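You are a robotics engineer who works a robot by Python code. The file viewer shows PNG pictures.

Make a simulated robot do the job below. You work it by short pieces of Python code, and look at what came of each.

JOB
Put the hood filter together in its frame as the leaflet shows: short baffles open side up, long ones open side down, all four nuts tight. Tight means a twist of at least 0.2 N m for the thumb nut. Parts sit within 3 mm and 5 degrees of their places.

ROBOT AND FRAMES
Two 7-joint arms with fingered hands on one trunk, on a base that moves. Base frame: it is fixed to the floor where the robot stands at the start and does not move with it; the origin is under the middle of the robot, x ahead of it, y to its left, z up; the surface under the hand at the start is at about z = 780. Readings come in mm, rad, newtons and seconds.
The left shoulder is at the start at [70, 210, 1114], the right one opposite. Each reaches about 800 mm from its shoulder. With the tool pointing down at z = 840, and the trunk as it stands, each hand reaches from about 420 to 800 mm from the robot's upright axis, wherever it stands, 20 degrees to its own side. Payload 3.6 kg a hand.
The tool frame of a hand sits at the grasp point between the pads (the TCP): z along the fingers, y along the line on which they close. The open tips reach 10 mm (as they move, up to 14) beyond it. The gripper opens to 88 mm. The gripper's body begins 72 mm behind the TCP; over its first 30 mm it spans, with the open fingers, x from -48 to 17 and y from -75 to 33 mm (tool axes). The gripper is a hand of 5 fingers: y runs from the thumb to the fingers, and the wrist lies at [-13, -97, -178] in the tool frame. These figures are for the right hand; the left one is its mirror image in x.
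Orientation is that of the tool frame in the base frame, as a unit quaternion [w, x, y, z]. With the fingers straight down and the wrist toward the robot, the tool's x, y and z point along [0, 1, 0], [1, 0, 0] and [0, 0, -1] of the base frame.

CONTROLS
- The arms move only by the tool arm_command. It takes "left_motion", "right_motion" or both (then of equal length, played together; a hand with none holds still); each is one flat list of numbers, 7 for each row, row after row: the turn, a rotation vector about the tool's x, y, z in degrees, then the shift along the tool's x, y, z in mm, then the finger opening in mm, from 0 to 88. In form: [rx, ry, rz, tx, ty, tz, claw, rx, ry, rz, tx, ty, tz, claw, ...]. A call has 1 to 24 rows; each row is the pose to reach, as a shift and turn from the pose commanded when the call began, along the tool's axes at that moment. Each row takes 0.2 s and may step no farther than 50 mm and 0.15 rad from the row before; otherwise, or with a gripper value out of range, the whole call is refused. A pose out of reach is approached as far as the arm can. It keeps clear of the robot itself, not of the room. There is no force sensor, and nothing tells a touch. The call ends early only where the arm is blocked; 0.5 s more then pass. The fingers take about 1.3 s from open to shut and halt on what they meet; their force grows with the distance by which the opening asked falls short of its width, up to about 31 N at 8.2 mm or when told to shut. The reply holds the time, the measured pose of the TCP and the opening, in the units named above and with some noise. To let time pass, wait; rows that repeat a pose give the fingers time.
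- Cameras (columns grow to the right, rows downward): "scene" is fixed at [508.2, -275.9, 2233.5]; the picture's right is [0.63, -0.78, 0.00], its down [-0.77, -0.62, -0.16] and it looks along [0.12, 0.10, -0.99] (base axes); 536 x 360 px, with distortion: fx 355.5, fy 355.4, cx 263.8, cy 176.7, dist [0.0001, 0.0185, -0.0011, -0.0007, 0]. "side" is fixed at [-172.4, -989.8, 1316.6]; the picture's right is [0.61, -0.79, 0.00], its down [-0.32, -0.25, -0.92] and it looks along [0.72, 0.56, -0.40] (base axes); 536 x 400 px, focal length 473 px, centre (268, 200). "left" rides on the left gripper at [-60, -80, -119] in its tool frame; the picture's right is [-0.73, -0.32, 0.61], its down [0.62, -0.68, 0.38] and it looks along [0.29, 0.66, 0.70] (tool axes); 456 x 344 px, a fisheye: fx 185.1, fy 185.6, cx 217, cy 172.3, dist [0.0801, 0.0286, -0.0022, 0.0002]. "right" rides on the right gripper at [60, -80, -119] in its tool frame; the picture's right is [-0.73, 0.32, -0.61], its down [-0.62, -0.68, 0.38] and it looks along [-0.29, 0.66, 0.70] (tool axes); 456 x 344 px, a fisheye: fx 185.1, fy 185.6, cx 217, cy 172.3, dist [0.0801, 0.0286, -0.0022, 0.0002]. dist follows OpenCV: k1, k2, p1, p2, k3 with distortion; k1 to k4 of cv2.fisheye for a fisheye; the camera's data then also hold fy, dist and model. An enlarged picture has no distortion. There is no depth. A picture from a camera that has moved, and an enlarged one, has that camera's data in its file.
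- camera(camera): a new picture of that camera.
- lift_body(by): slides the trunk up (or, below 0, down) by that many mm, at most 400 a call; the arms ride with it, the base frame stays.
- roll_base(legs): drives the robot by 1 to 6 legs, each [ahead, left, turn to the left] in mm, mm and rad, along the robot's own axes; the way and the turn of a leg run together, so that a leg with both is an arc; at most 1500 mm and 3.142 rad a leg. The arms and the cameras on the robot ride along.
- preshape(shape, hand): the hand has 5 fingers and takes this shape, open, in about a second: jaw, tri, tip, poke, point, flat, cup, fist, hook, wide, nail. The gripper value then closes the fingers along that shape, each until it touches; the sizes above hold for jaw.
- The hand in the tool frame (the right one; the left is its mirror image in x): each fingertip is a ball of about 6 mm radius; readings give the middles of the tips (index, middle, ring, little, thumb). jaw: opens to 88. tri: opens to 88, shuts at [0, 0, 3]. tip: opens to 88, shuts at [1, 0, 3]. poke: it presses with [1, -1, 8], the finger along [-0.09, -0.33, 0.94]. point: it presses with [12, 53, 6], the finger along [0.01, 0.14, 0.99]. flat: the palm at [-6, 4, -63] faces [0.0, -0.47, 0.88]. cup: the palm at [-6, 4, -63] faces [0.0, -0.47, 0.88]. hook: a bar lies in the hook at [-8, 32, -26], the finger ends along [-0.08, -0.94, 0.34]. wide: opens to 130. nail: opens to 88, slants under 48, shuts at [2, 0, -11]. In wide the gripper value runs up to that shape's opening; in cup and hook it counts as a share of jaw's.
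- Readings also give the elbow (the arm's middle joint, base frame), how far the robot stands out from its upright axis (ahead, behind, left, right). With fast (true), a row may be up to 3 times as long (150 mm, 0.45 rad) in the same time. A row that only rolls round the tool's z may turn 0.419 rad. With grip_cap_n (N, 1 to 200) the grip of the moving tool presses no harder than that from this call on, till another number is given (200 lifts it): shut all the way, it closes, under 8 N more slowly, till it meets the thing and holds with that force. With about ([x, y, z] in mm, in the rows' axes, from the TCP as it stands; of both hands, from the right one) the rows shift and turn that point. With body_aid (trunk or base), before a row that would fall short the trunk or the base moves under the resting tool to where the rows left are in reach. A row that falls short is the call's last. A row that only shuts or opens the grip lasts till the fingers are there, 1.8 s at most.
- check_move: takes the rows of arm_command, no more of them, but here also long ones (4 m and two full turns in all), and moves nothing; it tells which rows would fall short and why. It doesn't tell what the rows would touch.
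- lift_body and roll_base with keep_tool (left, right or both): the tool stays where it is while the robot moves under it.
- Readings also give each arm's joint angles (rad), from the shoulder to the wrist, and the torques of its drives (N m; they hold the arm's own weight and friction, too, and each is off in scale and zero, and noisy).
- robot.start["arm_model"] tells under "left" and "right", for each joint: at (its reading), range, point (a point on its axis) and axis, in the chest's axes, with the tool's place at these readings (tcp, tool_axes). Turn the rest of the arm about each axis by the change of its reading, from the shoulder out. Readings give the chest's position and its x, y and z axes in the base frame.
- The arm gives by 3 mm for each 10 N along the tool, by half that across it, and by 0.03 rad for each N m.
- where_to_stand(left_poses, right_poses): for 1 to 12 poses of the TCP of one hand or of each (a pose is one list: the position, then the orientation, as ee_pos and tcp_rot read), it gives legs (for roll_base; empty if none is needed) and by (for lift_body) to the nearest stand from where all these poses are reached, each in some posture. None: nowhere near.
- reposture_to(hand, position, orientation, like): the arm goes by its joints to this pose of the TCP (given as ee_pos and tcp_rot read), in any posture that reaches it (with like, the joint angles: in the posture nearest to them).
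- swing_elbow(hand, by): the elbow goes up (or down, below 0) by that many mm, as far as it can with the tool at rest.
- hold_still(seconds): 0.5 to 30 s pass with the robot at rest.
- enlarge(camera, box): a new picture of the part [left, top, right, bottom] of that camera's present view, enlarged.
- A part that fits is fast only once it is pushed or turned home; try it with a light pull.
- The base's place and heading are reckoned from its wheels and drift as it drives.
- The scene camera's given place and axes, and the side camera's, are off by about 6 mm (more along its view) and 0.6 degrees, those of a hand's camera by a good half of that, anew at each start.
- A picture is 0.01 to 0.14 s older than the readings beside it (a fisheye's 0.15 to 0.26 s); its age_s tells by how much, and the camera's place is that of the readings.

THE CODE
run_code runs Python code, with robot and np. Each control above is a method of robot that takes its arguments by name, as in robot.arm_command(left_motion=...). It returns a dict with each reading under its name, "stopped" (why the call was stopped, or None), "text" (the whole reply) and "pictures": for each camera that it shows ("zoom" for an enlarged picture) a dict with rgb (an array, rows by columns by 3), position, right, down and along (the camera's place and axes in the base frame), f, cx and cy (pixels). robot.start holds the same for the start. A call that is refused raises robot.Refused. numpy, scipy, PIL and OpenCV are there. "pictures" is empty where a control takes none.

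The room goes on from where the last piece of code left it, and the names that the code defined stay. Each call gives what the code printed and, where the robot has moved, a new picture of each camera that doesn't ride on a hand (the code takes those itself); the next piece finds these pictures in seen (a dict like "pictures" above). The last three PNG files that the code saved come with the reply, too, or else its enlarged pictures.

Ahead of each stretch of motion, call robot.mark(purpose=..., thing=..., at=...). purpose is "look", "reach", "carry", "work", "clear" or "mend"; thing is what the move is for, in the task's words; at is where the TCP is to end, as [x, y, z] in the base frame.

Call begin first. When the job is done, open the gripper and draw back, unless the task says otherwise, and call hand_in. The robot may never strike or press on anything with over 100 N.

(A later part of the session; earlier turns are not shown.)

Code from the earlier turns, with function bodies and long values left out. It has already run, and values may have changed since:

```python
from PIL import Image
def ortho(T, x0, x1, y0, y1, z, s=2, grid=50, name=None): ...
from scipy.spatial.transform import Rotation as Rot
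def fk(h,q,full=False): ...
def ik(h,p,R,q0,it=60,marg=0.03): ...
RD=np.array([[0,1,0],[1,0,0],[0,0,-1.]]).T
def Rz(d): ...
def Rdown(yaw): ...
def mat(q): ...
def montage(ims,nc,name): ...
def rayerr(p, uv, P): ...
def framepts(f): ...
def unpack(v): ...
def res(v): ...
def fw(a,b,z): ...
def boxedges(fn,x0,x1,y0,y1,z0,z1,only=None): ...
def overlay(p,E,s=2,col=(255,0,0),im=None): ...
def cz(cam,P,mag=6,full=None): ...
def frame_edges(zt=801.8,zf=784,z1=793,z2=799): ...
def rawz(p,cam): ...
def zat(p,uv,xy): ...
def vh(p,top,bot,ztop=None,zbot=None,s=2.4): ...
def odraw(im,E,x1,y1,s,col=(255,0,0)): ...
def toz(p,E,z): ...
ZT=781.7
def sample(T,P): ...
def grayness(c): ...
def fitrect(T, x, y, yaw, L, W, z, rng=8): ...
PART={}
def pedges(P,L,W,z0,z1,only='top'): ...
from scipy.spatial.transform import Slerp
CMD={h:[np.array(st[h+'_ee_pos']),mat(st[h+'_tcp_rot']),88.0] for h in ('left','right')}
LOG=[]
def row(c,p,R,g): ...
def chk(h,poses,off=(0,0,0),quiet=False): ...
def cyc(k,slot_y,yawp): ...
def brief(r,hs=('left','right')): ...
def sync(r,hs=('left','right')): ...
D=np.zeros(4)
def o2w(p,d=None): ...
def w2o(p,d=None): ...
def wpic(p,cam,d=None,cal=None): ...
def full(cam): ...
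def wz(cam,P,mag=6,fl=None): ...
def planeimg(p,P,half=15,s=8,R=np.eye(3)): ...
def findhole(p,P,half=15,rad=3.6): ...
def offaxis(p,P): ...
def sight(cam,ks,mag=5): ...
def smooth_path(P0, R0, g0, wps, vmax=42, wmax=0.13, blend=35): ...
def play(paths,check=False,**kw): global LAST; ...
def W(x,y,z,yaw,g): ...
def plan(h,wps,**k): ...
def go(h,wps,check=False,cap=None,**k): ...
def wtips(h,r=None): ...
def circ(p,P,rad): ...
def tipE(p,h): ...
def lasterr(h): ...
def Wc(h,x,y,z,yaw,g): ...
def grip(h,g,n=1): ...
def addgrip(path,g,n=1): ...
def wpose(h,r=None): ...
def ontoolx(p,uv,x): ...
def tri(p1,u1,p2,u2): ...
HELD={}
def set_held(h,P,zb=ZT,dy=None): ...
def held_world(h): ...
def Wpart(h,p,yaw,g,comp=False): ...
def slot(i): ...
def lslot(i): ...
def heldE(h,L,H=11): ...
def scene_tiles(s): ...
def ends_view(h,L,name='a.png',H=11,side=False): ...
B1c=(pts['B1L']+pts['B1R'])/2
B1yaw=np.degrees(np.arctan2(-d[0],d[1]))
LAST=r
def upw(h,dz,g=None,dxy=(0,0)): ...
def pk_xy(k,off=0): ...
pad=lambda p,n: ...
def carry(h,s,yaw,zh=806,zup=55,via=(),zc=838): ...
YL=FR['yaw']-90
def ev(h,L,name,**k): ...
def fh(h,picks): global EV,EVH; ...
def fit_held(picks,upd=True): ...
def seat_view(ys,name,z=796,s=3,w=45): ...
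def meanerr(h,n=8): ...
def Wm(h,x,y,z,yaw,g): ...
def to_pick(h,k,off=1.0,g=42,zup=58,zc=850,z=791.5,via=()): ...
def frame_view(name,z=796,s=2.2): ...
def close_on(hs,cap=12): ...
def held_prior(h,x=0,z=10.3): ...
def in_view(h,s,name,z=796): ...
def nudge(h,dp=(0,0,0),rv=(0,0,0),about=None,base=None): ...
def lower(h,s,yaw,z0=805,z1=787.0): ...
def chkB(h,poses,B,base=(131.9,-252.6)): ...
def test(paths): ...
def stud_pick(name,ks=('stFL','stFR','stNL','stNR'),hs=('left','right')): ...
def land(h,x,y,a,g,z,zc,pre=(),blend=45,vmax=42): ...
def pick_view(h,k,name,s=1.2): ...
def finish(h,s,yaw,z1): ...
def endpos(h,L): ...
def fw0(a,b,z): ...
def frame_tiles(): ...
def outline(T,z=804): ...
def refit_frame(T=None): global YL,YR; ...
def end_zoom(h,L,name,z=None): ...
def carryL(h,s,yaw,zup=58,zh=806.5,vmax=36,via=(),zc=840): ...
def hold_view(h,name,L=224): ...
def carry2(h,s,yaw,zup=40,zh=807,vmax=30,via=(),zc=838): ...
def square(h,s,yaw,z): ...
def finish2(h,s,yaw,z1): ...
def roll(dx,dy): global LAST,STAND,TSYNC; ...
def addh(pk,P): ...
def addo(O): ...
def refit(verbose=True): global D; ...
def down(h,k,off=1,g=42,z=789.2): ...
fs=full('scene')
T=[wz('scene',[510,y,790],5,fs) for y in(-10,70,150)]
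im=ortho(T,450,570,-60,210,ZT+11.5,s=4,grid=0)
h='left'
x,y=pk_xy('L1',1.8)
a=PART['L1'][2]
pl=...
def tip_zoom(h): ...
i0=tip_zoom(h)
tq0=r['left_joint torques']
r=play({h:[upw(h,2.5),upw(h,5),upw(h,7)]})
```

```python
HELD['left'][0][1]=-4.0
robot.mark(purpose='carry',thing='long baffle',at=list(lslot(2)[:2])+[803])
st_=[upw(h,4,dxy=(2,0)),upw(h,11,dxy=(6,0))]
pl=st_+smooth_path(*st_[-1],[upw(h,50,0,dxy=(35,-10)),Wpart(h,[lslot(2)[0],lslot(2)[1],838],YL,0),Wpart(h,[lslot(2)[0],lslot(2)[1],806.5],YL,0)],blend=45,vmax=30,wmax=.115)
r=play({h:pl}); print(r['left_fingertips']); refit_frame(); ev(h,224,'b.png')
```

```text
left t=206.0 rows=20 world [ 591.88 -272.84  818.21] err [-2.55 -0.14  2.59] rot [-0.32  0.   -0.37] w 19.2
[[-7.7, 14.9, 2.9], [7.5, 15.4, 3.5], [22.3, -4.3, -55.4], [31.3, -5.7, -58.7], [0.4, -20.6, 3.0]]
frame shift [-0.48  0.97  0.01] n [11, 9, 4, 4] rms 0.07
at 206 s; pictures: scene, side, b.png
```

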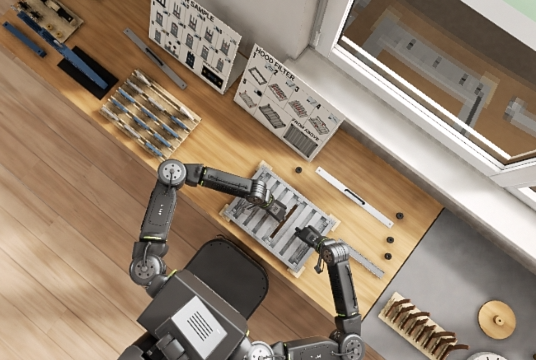

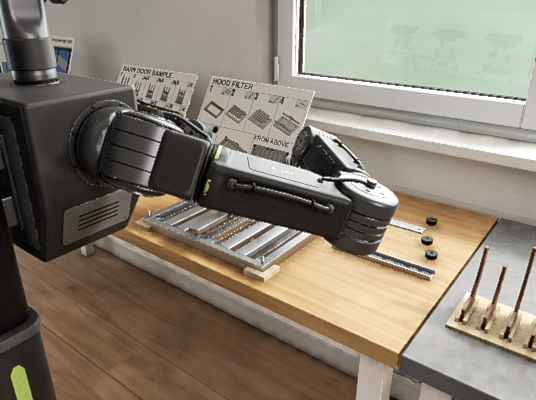

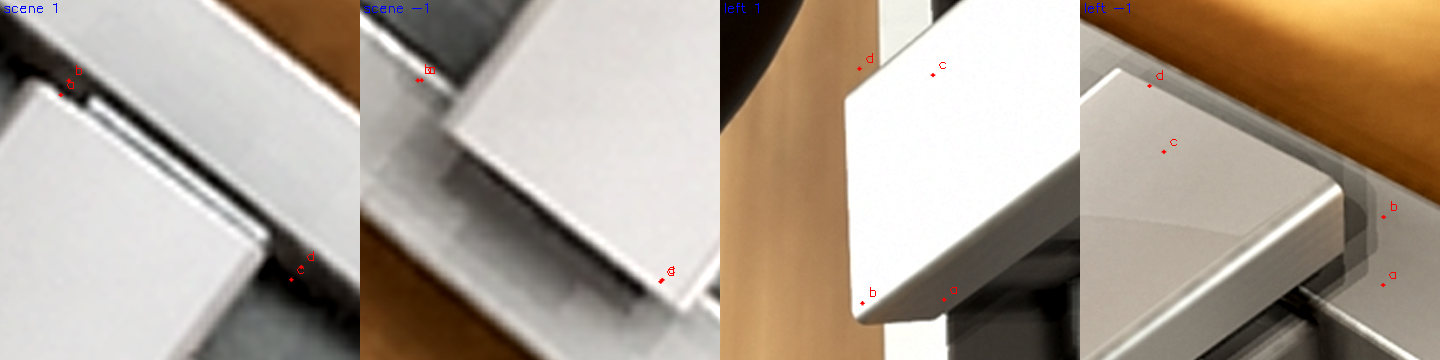

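```python
fh('left',[(35,77,'b'),(266,253,'d'),(442,128,'b'),(684,311,'d'),(844,100,'d'),(854,325,'b'),(943,320,'a'),(1118,67,'d'),(1342,186,'b'),(1346,258,'a')]); endpos('left',224); print(HELD['left'][0])
r=play({'left':square('left',lslot(2),YL,805.5)}); ev('left',224,'b.png')
```

```text
left shift [-1.41 -0.68  0.11] p,r,y [ 0.25 -0.92  1.9 ] res [0.4 0.4 0.5 0.7 1.2 0.5 0.5 0.3 0.4 0.2] cam [ 1.32 -0.17 -0.03]
  now: centre [ 589.03 -269.79  809.18] yaw,roll,pitch [-88.3   -1.25   0.22]
  end in frame axes [108.04  25.16 809.61]
  end in frame axes [-115.88   19.18  808.76]
[-2.82 -3.34  8.93]
left t=207.7 rows=3 world [ 596.69 -270.66  814.71] err [-1.62  1.47  2.86] rot [-0.76 -0.02 -0.1 ] w 19.2
at 208 s; pictures: scene, side, b.png
```

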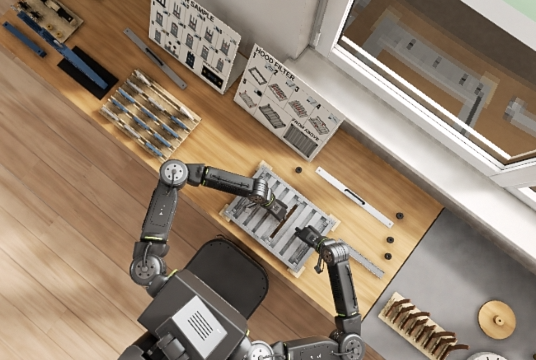

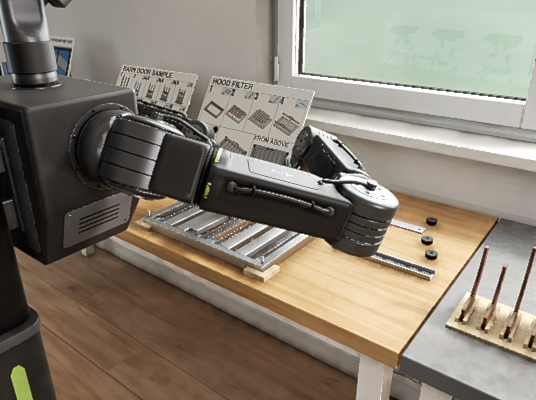

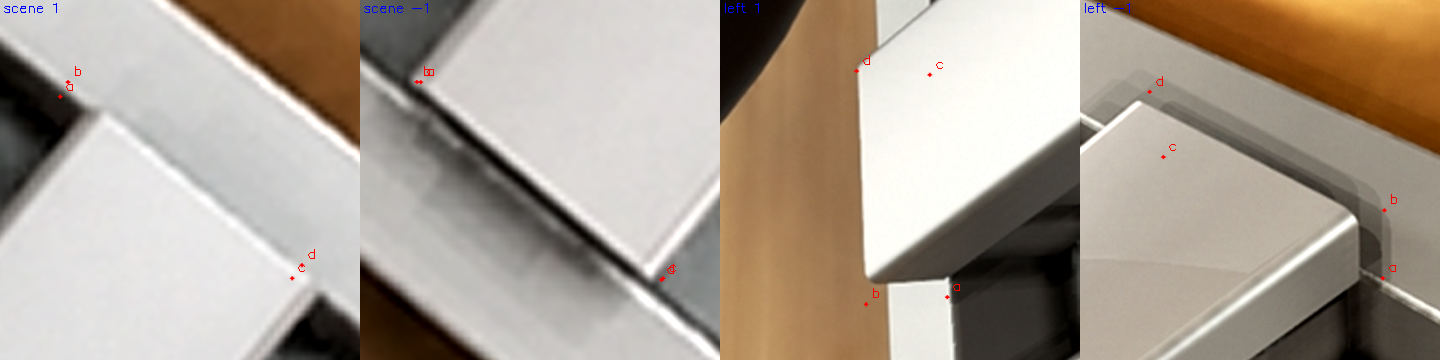

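```python
fh('left',[(93,106,'b'),(322,288,'d'),(409,80,'b'),(651,279,'d'),(857,67,'d'),(866,283,'b'),(950,279,'a'),(1137,99,'d'),(1358,215,'b'),(1360,281,'a')]); endpos('left',224)
r=play({'left':finish2('left',lslot(2),YL,793.8)}); ev('left',224,'b.png')
```

```text
left shift [-0.46 -1.25 -0.07] p,r,y [-0.69  0.23 -0.96] res [0.4 0.2 0.3 0.2 1.2 0.4 0.4 0.6 0.3 0.3] cam [ 1.04 -0.57 -1.15]
  now: centre [ 593.42 -268.68  805.67] yaw,roll,pitch [-90.52  -0.21  -0.67]
  end in frame axes [112.46  21.9  804.37]
  end in frame axes [-111.51   24.63  806.97]
left t=209.0 rows=5 world [ 596.18 -272.76  802.91] err [-1.56 -0.37  2.89] rot [-0.63  0.3  -0.33] w 19.3
at 209 s; pictures: scene, side, b.png
```

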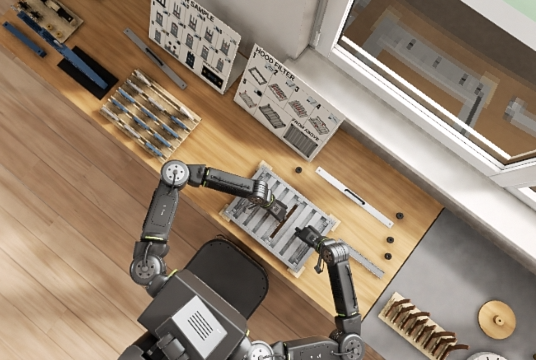

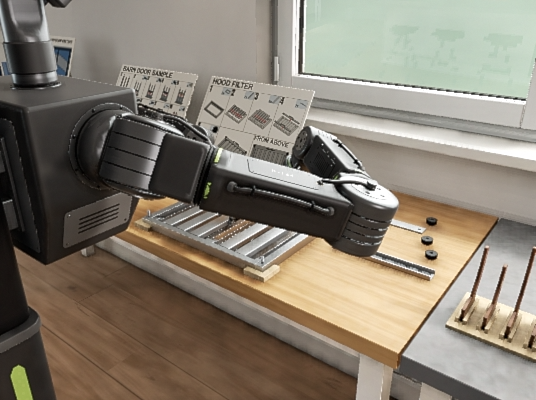

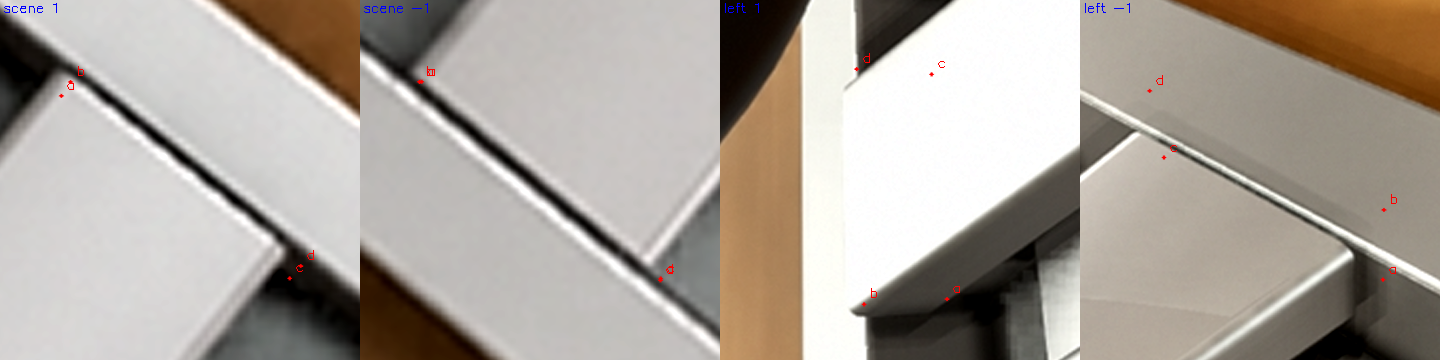

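```python
def Rx(d): return Rot.from_euler('x',d,degrees=True).as_matrix()
def WR(p,R,g): return (w2o(p),Rz(-D[3])@R,g)
P=PART['L6']; gp=np.array([P[0],P[1],0])+Rz(P[2])@[1.5,42,790.4]
def handover_paths(H):
    H=np.array(H,float)   # the baffle's middle
    r1=[WR(gp+[0,0,55],Rdown(P[2]),42),WR(gp,Rdown(P[2]),42)]
    r2=[WR(gp+[0,0,70],Rx(25)@RD,0),WR(H+[0,-3,42],Rx(90)@RD,0)]
    l1=[WR([600,-250,860],Rdown(-75),44),WR(H+[0,230,10],Rx(-70)@RD,44)]
    l2=[WR(H+[0,45,0],Rx(-90)@RD,44),WR(H+[0,3,0],Rx(-90)@RD,44)]
    l3=[WR(H+[0,3,0],Rx(-90)@RD,44),WR([593,-315,850],Rdown(-90),44)]; r3=[WR(H+[0,-70,42],Rx(90)@RD,44),WR(H+[50,-70,42],Rx(45)@RD,44)]
    return r1+r2[:1]+r2[1:]*2+r3,l1+l1[1:]+l2+l3
for H in ([620,-560,930],[600,-530,935],[580,-560,940]):
    pr,pl=handover_paths(H); print(H,test({'right':pr,'left':pl}))
MOUNT={'left':[],'right':[]}
def note_mount():
    for h in MOUNT:
        raw=robot.camera(camera=h)['pictures'][h]; R=mat(LAST[h+'_tcp_rot']); B=np.stack([raw['right'],raw['down'],raw['along']],1)
        MOUNT[h].append((R.T@(raw['position']-LAST[h+'_ee_pos']),R.T@B))
note_mount(); print({h:MOUNT[h][-1][0] for h in MOUNT})
```

```text
[620, -560, 930] ['every row is in reach']
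[600, -530, 935] ['every row is in reach']
[580, -560, 940] ['every row is in reach']
{'left': array([ -59.54,  -79.81, -119.28]), 'right': array([  61.02,  -78.65, -117.94])}
at 209 s; pictures: scene, side
```

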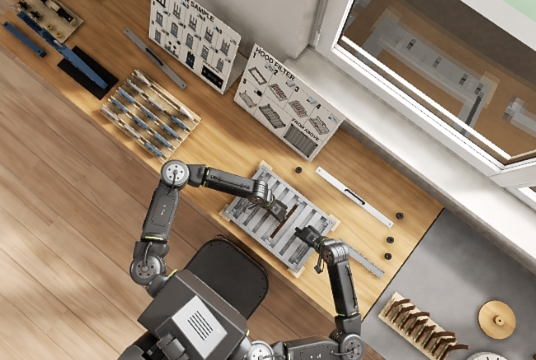

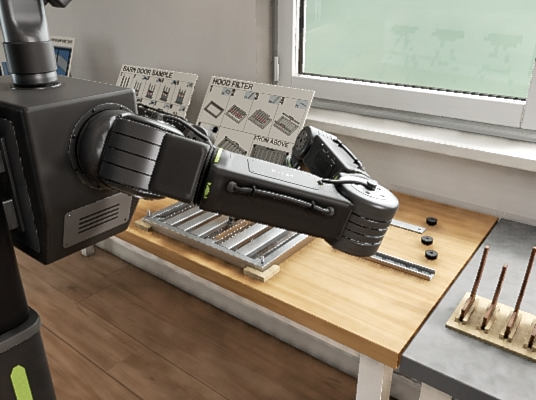

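```python
robot.mark(purpose='clear',thing='long baffle',at=list(lslot(2)[:2])+[850])
r=play({'left':grip('left',34)})
LOG[:]=[l for l in LOG if l[2][2]<2.0]
robot.mark(purpose='mend',thing='upturned long baffle',at=[float(v) for v in gp])
pr=land('right',gp[0],gp[1],P[2],42,791.2,845,vmax=36)
pl=plan('left',[upw('left',50),WR([600,-270,900],Rz(-45)@Rx(-25)@RD,44)],blend=45,vmax=22,wmax=.09)
r=play({'right':pr,'left':pl}); brief(r); note_mount(); pick_view('right','L6','a.png'); print(r['right_fingertips'])
```

```text
left t=210.7 rows=1 world [ 596.28 -272.46  802.91] err [-1.46 -0.07  2.89] rot [-0.63  0.3  -0.33] w 32.1
right t=214.4 rows=17 world [ 670.22 -601.59  790.71] err [-0.55  0.22  0.23] rot [-0.08  0.11 -0.09] w 41.8
left t=214.4 rows=17 world [ 598.61 -268.28  903.91] err [-1.4   1.72  3.91] rot [-0.75 -0.04 -0.22] w 42.2
t 214.4 stopped None base [125.2, -282.5, 0.008] chest [130.0, -284.3, 1109.9]
  left [597.7, -264.5, 903.5] ypr [-44.9   -0.56 -25.5 ] w 42.2 q [1.6, 0.735, -1.775, 1.878, 1.726, -0.628, 0.391] elb [440.5, 112.4, 1113.9]
  right [671.2, -597.4, 790.3] ypr [ 1.38 -0.08  0.08] w 41.8 q [0.873, 1.141, -1.148, 1.808, 0.796, -0.915, 0.799] elb [324.2, -758.0, 1022.4]
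[[6.1, 26.7, 2.8], [-8.2, 27.2, 3.1], [-21.0, -6.0, -46.9], [-30.1, -6.8, -52.9], [-0.2, -27.6, 1.6]]
at 214 s; pictures: scene, side, a.png
```

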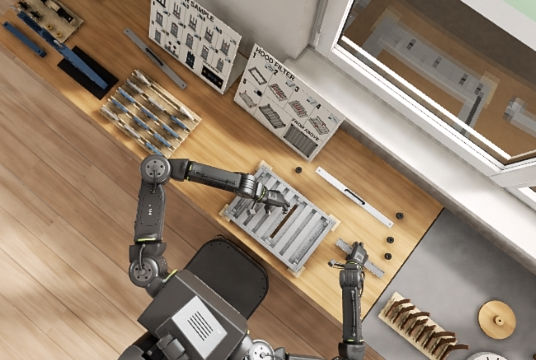

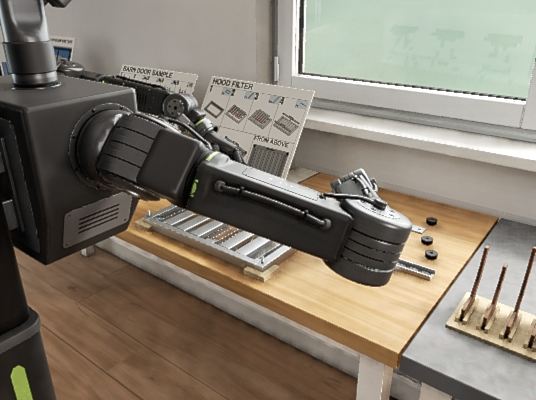

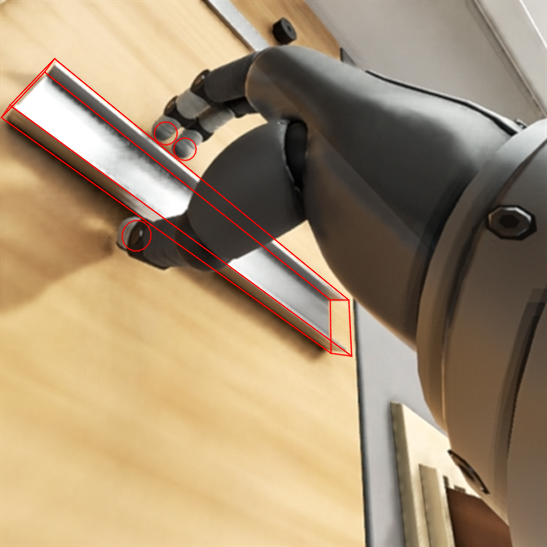

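```python
h='right'; r=play({h:grip(h,0)},grip_cap_n=22); print(r['right_fingertips']); assert 17<r['right_gripper_width']<30
held_prior(h,-42,9.3)
H=np.array([620,-560,925.]); c0=CMD[h][0].copy(); R0=CMD[h][1].copy(); N=18
v=np.minimum(1,np.minimum((np.arange(N)+1)/4,(N-np.arange(N))/3.5)); u=np.cumsum(v)/v.sum(); pr=[]
pe,Re,_=WR(H+[0,-3.3,42],Rx(90)@RD,0)
for t in u:
    th=np.radians(90*t); zlow=c0[2]+154*np.sin(th)+9.3*(np.cos(th)-1)+2.5*min(1,t*8)
    zend=c0[2]+154-9.3+2.5; z=zlow+(pe[2]-zend)*np.clip((t-.6)/.4,0,1)**2
    Rt=Slerp([0,1],Rot.from_matrix([R0,Re]))(t).as_matrix()
    pr.append((np.r_[c0[:2]+(pe[:2]-c0[:2])*t,z],Rt,0))
pl=plan('left',[WR(H+[0,170,5],Rx(-80)@RD,46),WR(H+[0,55,0],Rx(-90)@RD,46)],blend=60,vmax=20,wmax=.085); print(len(pl))
robot.mark(purpose='mend',thing='upturned long baffle',at=[float(v) for v in H+[0,-3,42]])
r=play({'right':pr,'left':pl}); brief(r); note_mount(); print(r['right_fingertips'],r['left_fingertips'])
fl=full('left'); Image.fromarray(overlay(fl,heldE('right',224,12),2)).save('a.png')
ps=wz('scene',H,4); Image.fromarray(overlay(ps,heldE('right',224,12),1.8)).save('b.png')
```

```text
right t=215.3 rows=1 world [ 669.12 -600.18  791.41] err [-1.65  1.62  0.93] rot [ 0.08  0.28 -0.01] w 27.3
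[[6.6, 16.8, 2.5], [-7.8, 17.5, 3.2], [-21.0, -6.0, -46.9], [-30.1, -6.8, -52.9], [0.1, -23.9, 2.2]]
22
right t=221.0 rows=22 world [ 619.84 -561.    966.71] err [-0.17  2.3  -0.29] rot [-0.12  0.23  0.25] w 20.2
left t=221.0 rows=22 world [ 616.57 -503.88  929.31] err [-3.44  1.1   4.31] rot [-0.57  0.23 -0.21] w 46.1
t 221.0 stopped None base [125.2, -282.5, 0.008] chest [129.9, -285.3, 1112.4]
  left [617.0, -500.0, 928.9] ypr [  0.11   0.23 -90.57] w 46.1 q [0.49, 0.023, -0.937, 1.63, 0.162, -0.321, 1.829] elb [353.2, -88.2, 848.7]
  right [620.6, -557.1, 966.3] ypr [ 0.57  0.23 89.89] w 20.2 q [0.056, 1.196, -0.227, 1.723, 2.854, -0.705, -0.148] elb [236.2, -776.5, 995.9]
[[7.4, 16.0, 3.8], [-6.6, 15.8, 2.7], [-21.4, -4.3, -55.3], [-31.5, -5.4, -60.1], [0.8, -21.4, 1.8]] [[-6.6, 29.1, 3.3], [7.4, 28.7, 3.4], [21.4, -5.5, -45.7], [31.1, -6.1, -52.2], [0.5, -28.4, 2.6]]
at 221 s; pictures: scene, side, a.png, b.png
```

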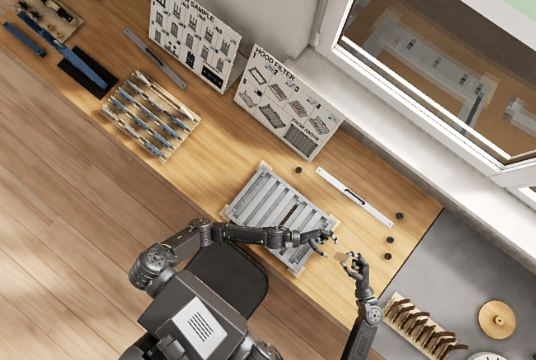

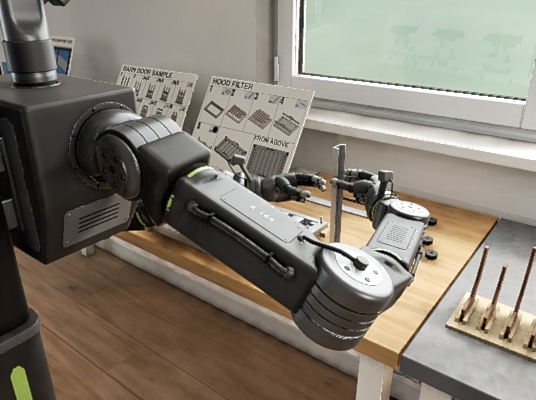

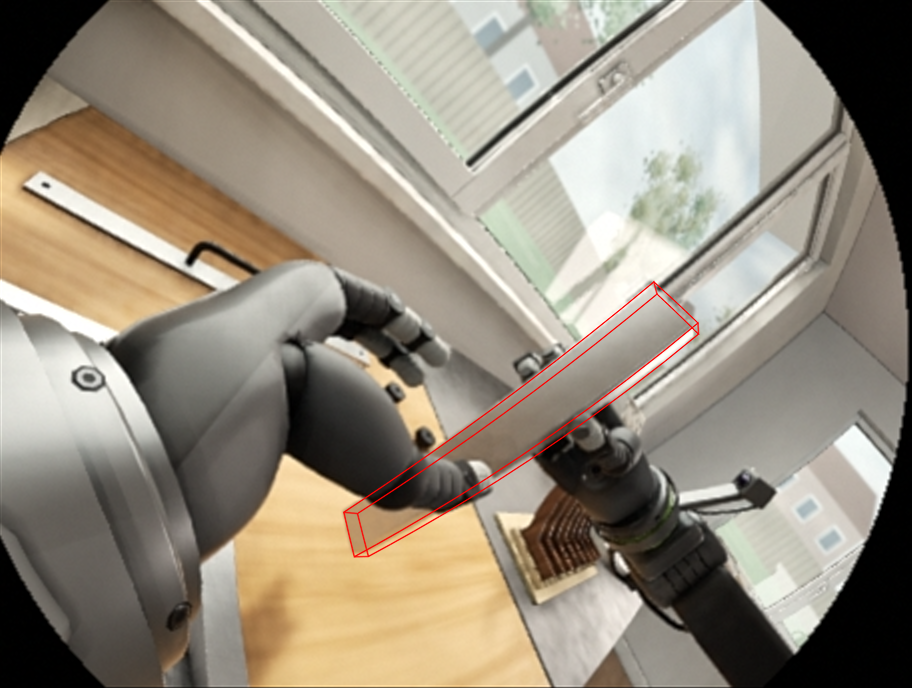

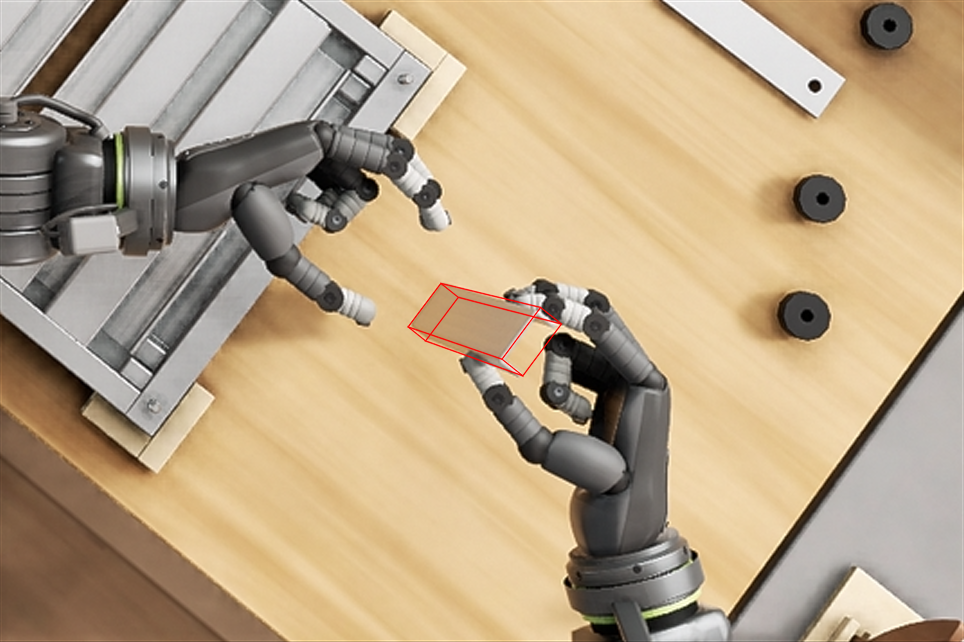

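```python
def resync(h,k=0.75):
    e,er=lasterr(h); CMD[h][0]=CMD[h][0]+k*e; CMD[h][1]=Rot.from_rotvec(k*np.radians(er)).as_matrix()@CMD[h][1]
    LOG[:]=[l for l in LOG if l[0]!=h]+[(h,LAST['t'],(1-k)*e,(1-k)*er)]
resync('left',0.85); resync('right',0.6)
HELD['right'][0][1]=-2.7
c,R=held_world('right'); print(c,R)
# the left hand's pose that has the baffle with its open edge 9.3 mm beyond the TCP
Rb=R@np.diag([1,-1,-1.]); cb=c+R@[0,0,12]      # the baffle's frame seen as "open side down"
RL=Rb@RD; pL=cb-RL@np.array([0,-2,9.3]); print(pL,Rot.from_matrix(RL@(Rx(-90)@RD).T).as_rotvec()*57.3)
robot.mark(purpose='mend',thing='upturned long baffle',at=[float(v) for v in pL])
r=go('left',[WR(pL,RL,46)],vmax=14); brief(r,['left']); note_mount()
ps=wz('scene',H,6); Image.fromarray(overlay(ps,heldE('right',224,12)+tipE(ps,'left'),1.8)).save('a.png')
ps=wz('side',H+[0,0,20],5); Image.fromarray(overlay(ps,heldE('right',224,12)+tipE(ps,'left'),1.8)).save('b.png')
```

```text
[ 616.94 -551.8   924.7 ] [[ 1.  0.  0.]
 [ 0.  0. -1.]
 [-0.  1.  0.]]
[ 618.95 -554.49  924.7 ] [-0.11  0.23  0.25]
left t=222.6 rows=6 world [ 619.88 -554.4   925.91] err [0.93 0.09 1.21] rot [-0.17 -0.29  0.06] w 46.1
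t 222.6 stopped None base [125.2, -282.5, 0.008] chest [130.1, -284.7, 1112.7]
  left [620.6, -550.5, 925.5] ypr [  0.63  -0.06 -90.29] w 46.1 q [0.532, -0.113, -0.979, 1.461, -0.042, -0.29, 1.988] elb [362.5, -131.0, 858.6]
at 223 s; pictures: scene, side, a.png, b.png
```

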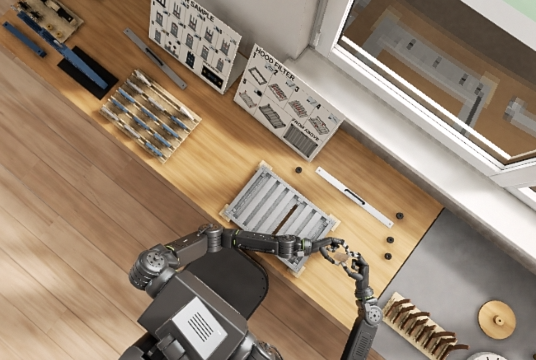

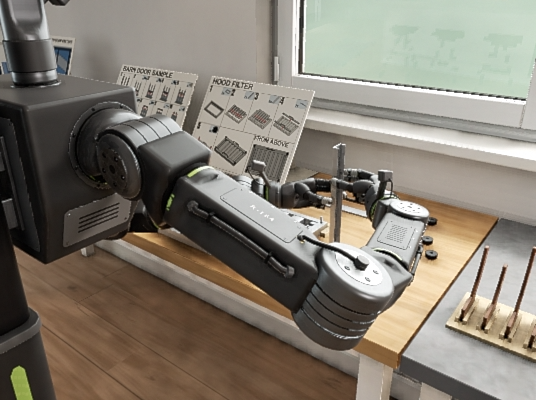

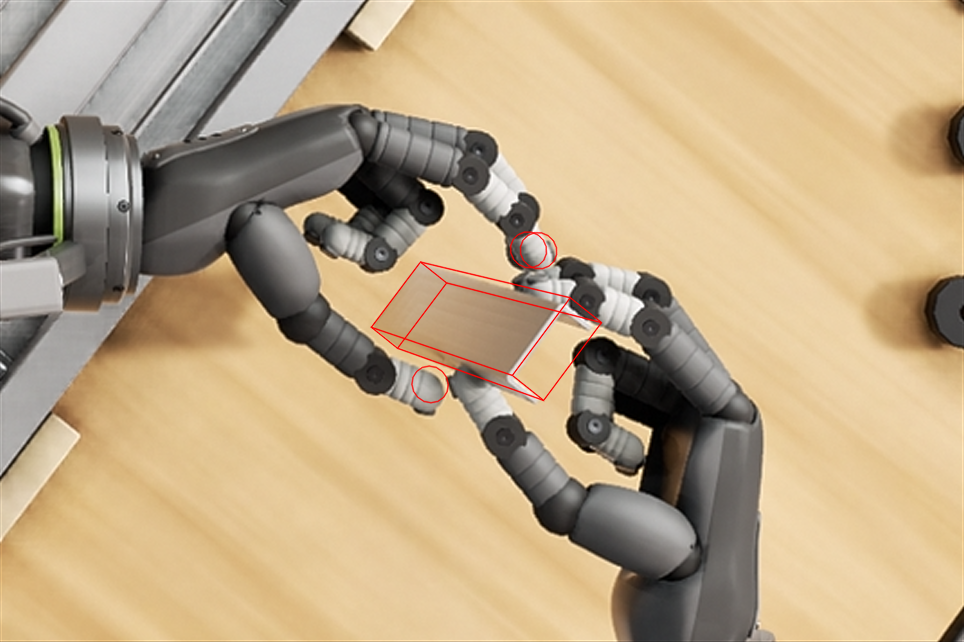

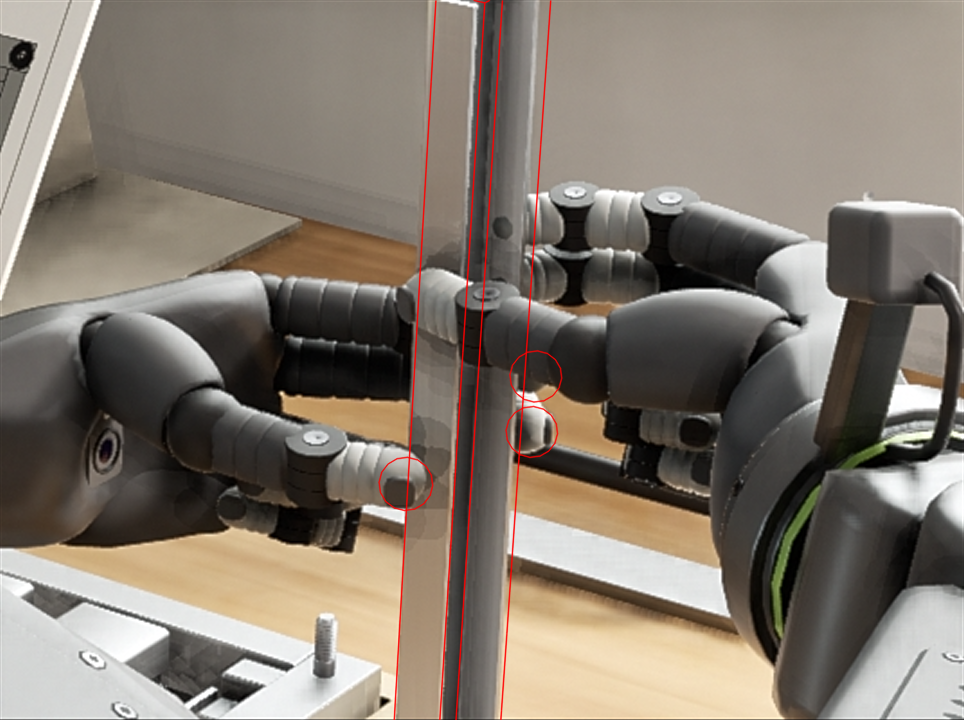

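```python
r=play({'left':[nudge('left',[-1.5,0.3,0]),nudge('left',[-1.5,0.3,0],base=(CMD['left'][0],CMD['left'][1],0))]},grip_cap_n=22); print(r['left_fingertips'],r['right_fingertips'],r['right_gripper_width'])
ps=wz('scene',H,6); Image.fromarray(overlay(ps,tipE(ps,'left'),1.6)).save('a.png')
ps=wz('side',H+[0,0,20],6); Image.fromarray(overlay(ps,tipE(ps,'left'),1.5)).save('b.png')
```

```text
left t=224.1 rows=2 world [ 617.48 -554.79  926.61] err [ 0.03 -0.61  1.91] rot [ 0.   -0.23  0.  ] w 21.4
[[-8.3, 16.2, 3.2], [7.0, 16.7, 2.7], [20.6, -6.4, -48.8], [29.9, -6.4, -55.0], [-0.2, -20.3, 1.8]] [[7.4, 16.0, 3.8], [-7.0, 15.4, 3.6], [-21.4, -4.3, -55.3], [-31.5, -5.4, -60.1], [1.3, -20.6, 3.1]] 19.9
at 224 s; pictures: scene, side, a.png, b.png
```

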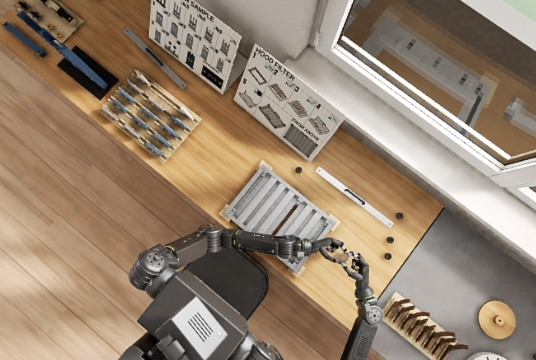

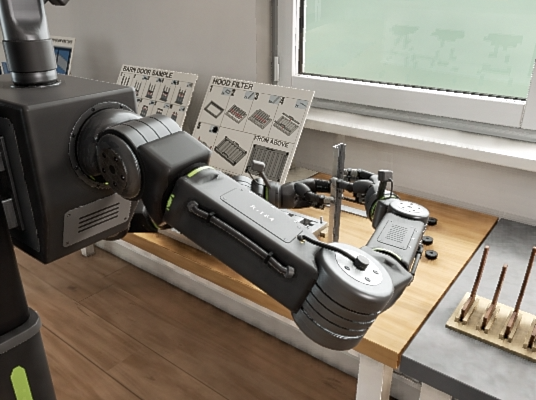

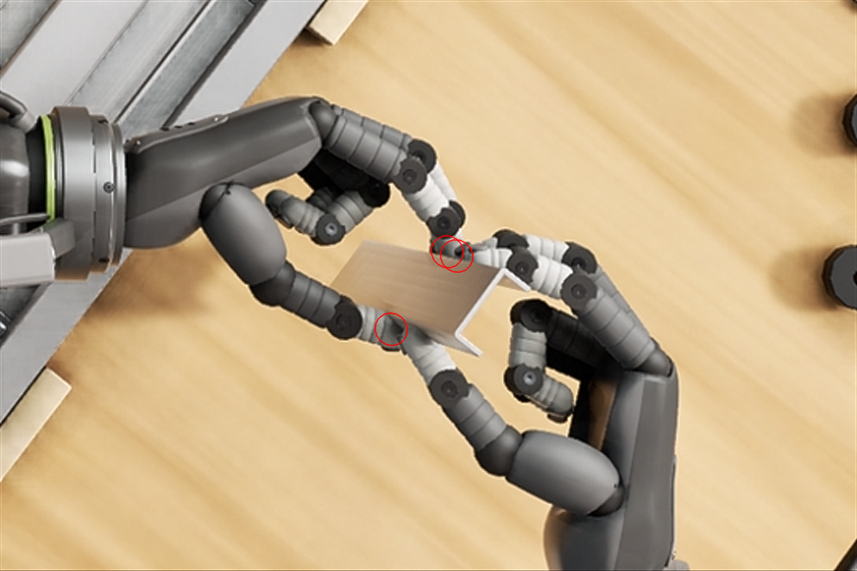

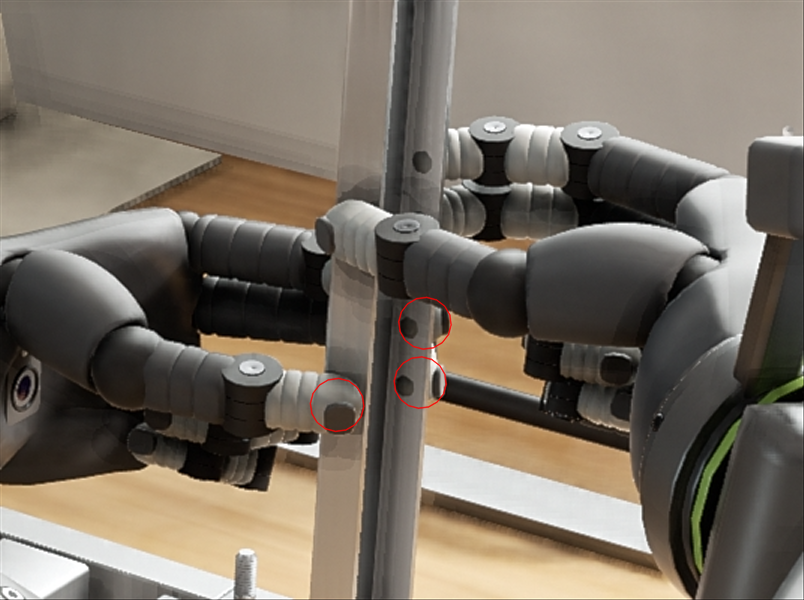

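```python
robot.mark(purpose='clear',thing='upturned long baffle',at=[620,-630,967])
r=play({'right':grip('right',50)+[nudge('right',[0,-d,0],base=(CMD['right'][0],CMD['right'][1],50)) for d in(6,18,36,54,66,70)]})
print(r['left_gripper_width'],r['left_fingertips']); held_prior('left',-1.5,8.7)
def sim_elbow(h,path,r=None):
    r=r or LAST; q=np.array(r[h+'_joint angles']); cp=np.array(r['chest position']); CA=np.array(r['chest axes']).T; out=[]
    for p,R,g in path:
        q,ok=ik(h,CA.T@(p-cp),CA.T@R,q,marg=0.0); out.append(np.r_[cp+CA@fk(h,q,True)[2][3],ok])
    return np.array(out)
s=lslot(3); a=Wpart('left',[s[0],s[1],845],YL,0); b=Wpart('left',[s[0],s[1],809],YL,0)
Rm=Slerp([0,1],Rot.from_matrix([CMD['left'][1],a[1]]))([0.25,0.65]).as_matrix()
pl=plan('left',[(w2o([618,-520,945]),Rm[0],0),(w2o([605,-400,915]),Rm[1],0),a,b],blend=50,vmax=32,wmax=.125); print(len(pl),test({'left':pl}))
print(sim_elbow('left',pl)[::3])
print([round(min((p+R@HELD['left'][0]+R@HELD['left'][1]@[0,e*112,0])[2] for e in(1,-1))) for p,R,g in pl])
hold_view('left','a.png')
```

```text
right t=227.0 rows=7 world [ 619.44 -631.5   967.11] err [-0.07  0.42  0.28] rot [-0.05  0.09  0.1 ] w 51.2
20.0 [[-8.3, 16.2, 3.2], [7.2, 16.7, 2.8], [21.2, -3.7, -54.0], [31.1, -4.3, -58.9], [-0.2, -20.3, 1.8]]
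20 ['every row is in reach']
[[ 377.32 -118.72  868.35    1.  ]
 [ 455.57  -56.89  948.23    1.  ]
 [ 492.86  -18.78 1051.91    1.  ]
 [ 496.37   -8.35 1133.68    1.  ]
 [ 489.74  -13.18 1183.73    1.  ]
 [ 483.91  -28.24 1213.02    1.  ]
 [ 486.83  -42.89 1210.04    1.  ]]
[816, 820, 826, 833, 839, 840, 841, 843, 845, 848, 851, 853, 853, 851, 850, 848, 846, 837, 820, 809]
at 227 s; pictures: scene, side, a.png
```

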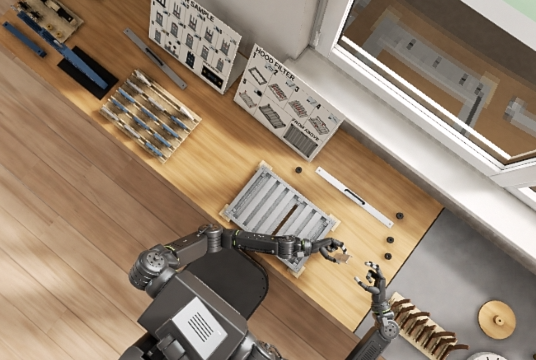

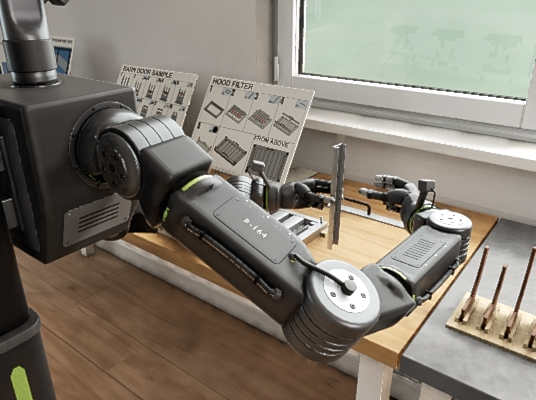

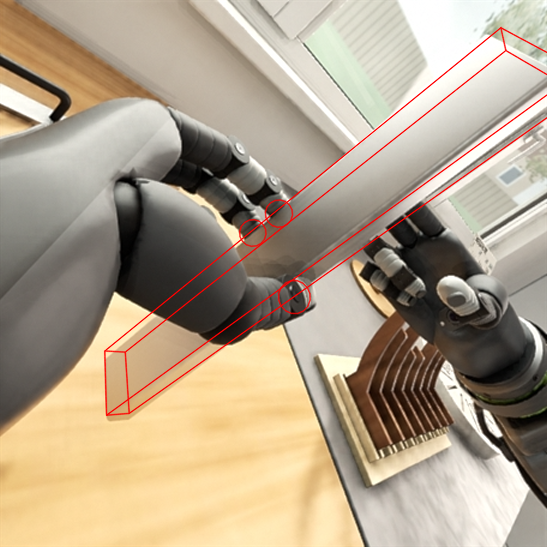

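```python
robot.mark(purpose='carry',thing='long baffle',at=list(lslot(3)[:2])+[805])
pr=plan('right',[WR([740,-620,945],Rx(50)@RD,40),W(B1c[0],B1c[1],875,B1yaw,30)],blend=70,vmax=28,wmax=.11)
r=play({'left':pl,'right':pr}); brief(r); note_mount(); refit_frame(); ev('left',224,'b.png')
```

```text
left t=232.3 rows=20 world [ 595.53 -316.26  819.41] err [0.94 0.62 1.71] rot [-0.12  0.23 -0.04] w 20.3
right t=232.3 rows=20 world [ 852.52 -478.72  876.11] err [ 0.52 -0.69  1.11] rot [-0.16 -0.33  0.09] w 29.9
t 232.3 stopped None base [125.2, -282.5, 0.008] chest [131.1, -284.1, 1114.2]
  left [594.9, -312.5, 819.0] ypr [-89.54  -0.11  -0.23] w 20.3 q [1.89, 0.218, -2.398, 1.658, -0.387, 0.321, 2.002] elb [488.4, -19.4, 1189.1]
  right [852.8, -473.5, 875.7] ypr [ 1.22 -0.32 -0.17] w 29.9 q [1.258, 0.426, -1.103, 0.97, 0.846, -1.089, 0.501] elb [483.5, -592.1, 1036.7]
frame shift [-0.48  1.01  0.02] n [11, 9, 3, 7] rms 0.07
at 232 s; pictures: scene, side, b.png
```

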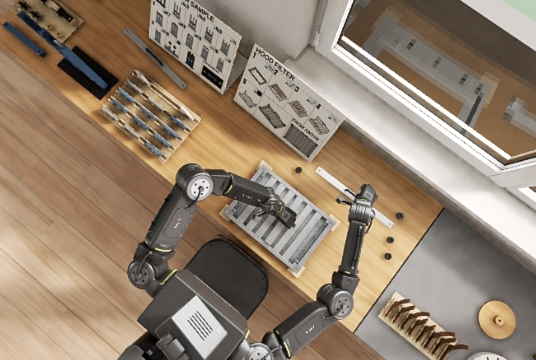

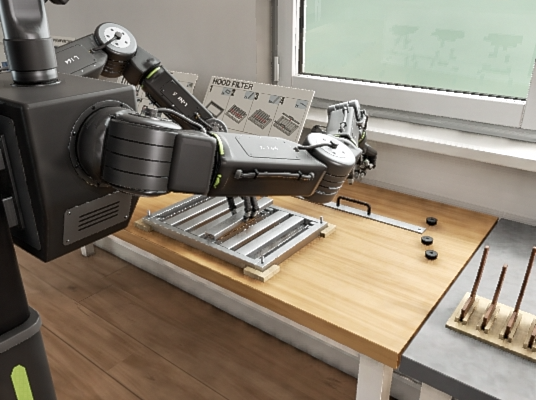

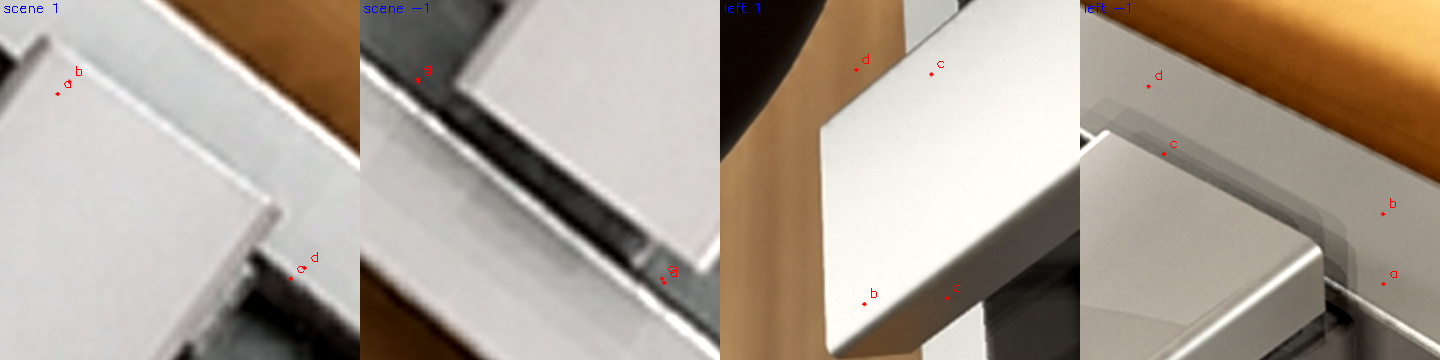

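```python
fh('left',[(45,34,'b'),(283,211,'d'),(454,85,'b'),(704,272,'d'),(820,127,'d'),(830,358,'b'),(918,349,'a'),(1104,128,'d'),(1321,249,'b'),(1326,312,'a')]); endpos('left',224); print(HELD['left'][0])
r=play({'left':square('left',lslot(3),YL,805.5)}); note_mount(); ev('left',224,'b.png')
```

```text
left shift [ 2.75  1.11 -0.45] p,r,y [ 1.82 -0.19  2.  ] res [0.2 0.2 0.2 0.3 1.1 0.3 0.4 0.3 0.3 0.2] cam [ 0.49 -0.56 -0.83]
  now: centre [ 596.75 -313.24  810.26] yaw,roll,pitch [-87.87  -0.33   1.59]
  end in frame axes [115.55 -17.51 813.36]
  end in frame axes [-108.23  -25.18  807.15]
[ 1.26 -3.03  9.14]
left t=233.4 rows=4 world [ 592.63 -317.74  815.01] err [1.53 0.81 2.04] rot [ 0.05 -0.22  0.31] w 20.3
at 233 s; pictures: scene, side, b.png
```

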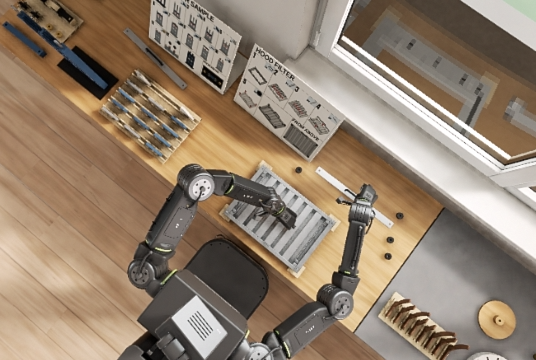

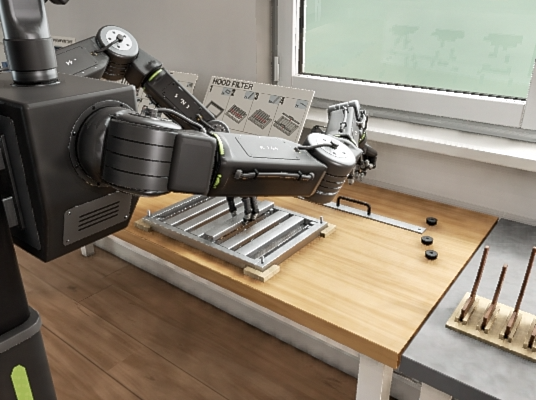

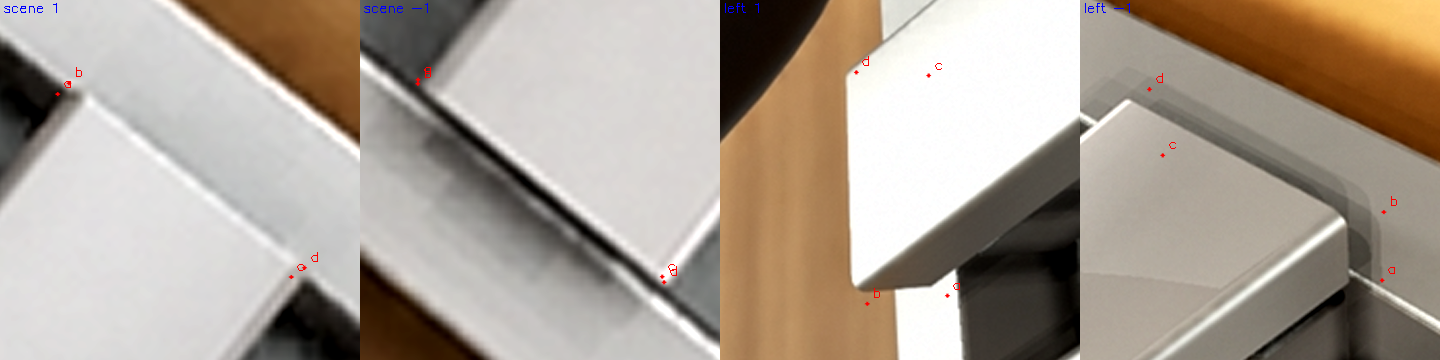

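```python
fh('left',[(76,93,'b'),(305,273,'d'),(424,89,'b'),(667,280,'d'),(846,76,'d'),(854,292,'b'),(933,287,'a'),(1128,98,'d'),(1346,219,'b'),(1349,284,'a')]); endpos('left',224)
r=play({'left':finish2('left',lslot(3),YL,796.3)}); note_mount(); ev('left',224,'b.png')
```

```text
left shift [-0.05 -0.54 -0.81] p,r,y [ 0.16  0.8  -0.05] res [0.5 0.4 0.2 0.6 1.3 0.3 0.2 0.4 0.3 0.2] cam [ 1.78 -0.06 -0.74]
  now: centre [ 593.7  -315.23  805.05] yaw,roll,pitch [-89.51   0.96   0.61]
  end in frame axes [112.59 -22.74 806.24]
  end in frame axes [-111.39  -23.91  803.86]
left t=234.7 rows=5 world [ 591.42 -319.04  805.81] err [ 0.85 -0.98  1.54] rot [0.1  0.1  0.17] w 20.3
at 235 s; pictures: scene, side, b.png
```

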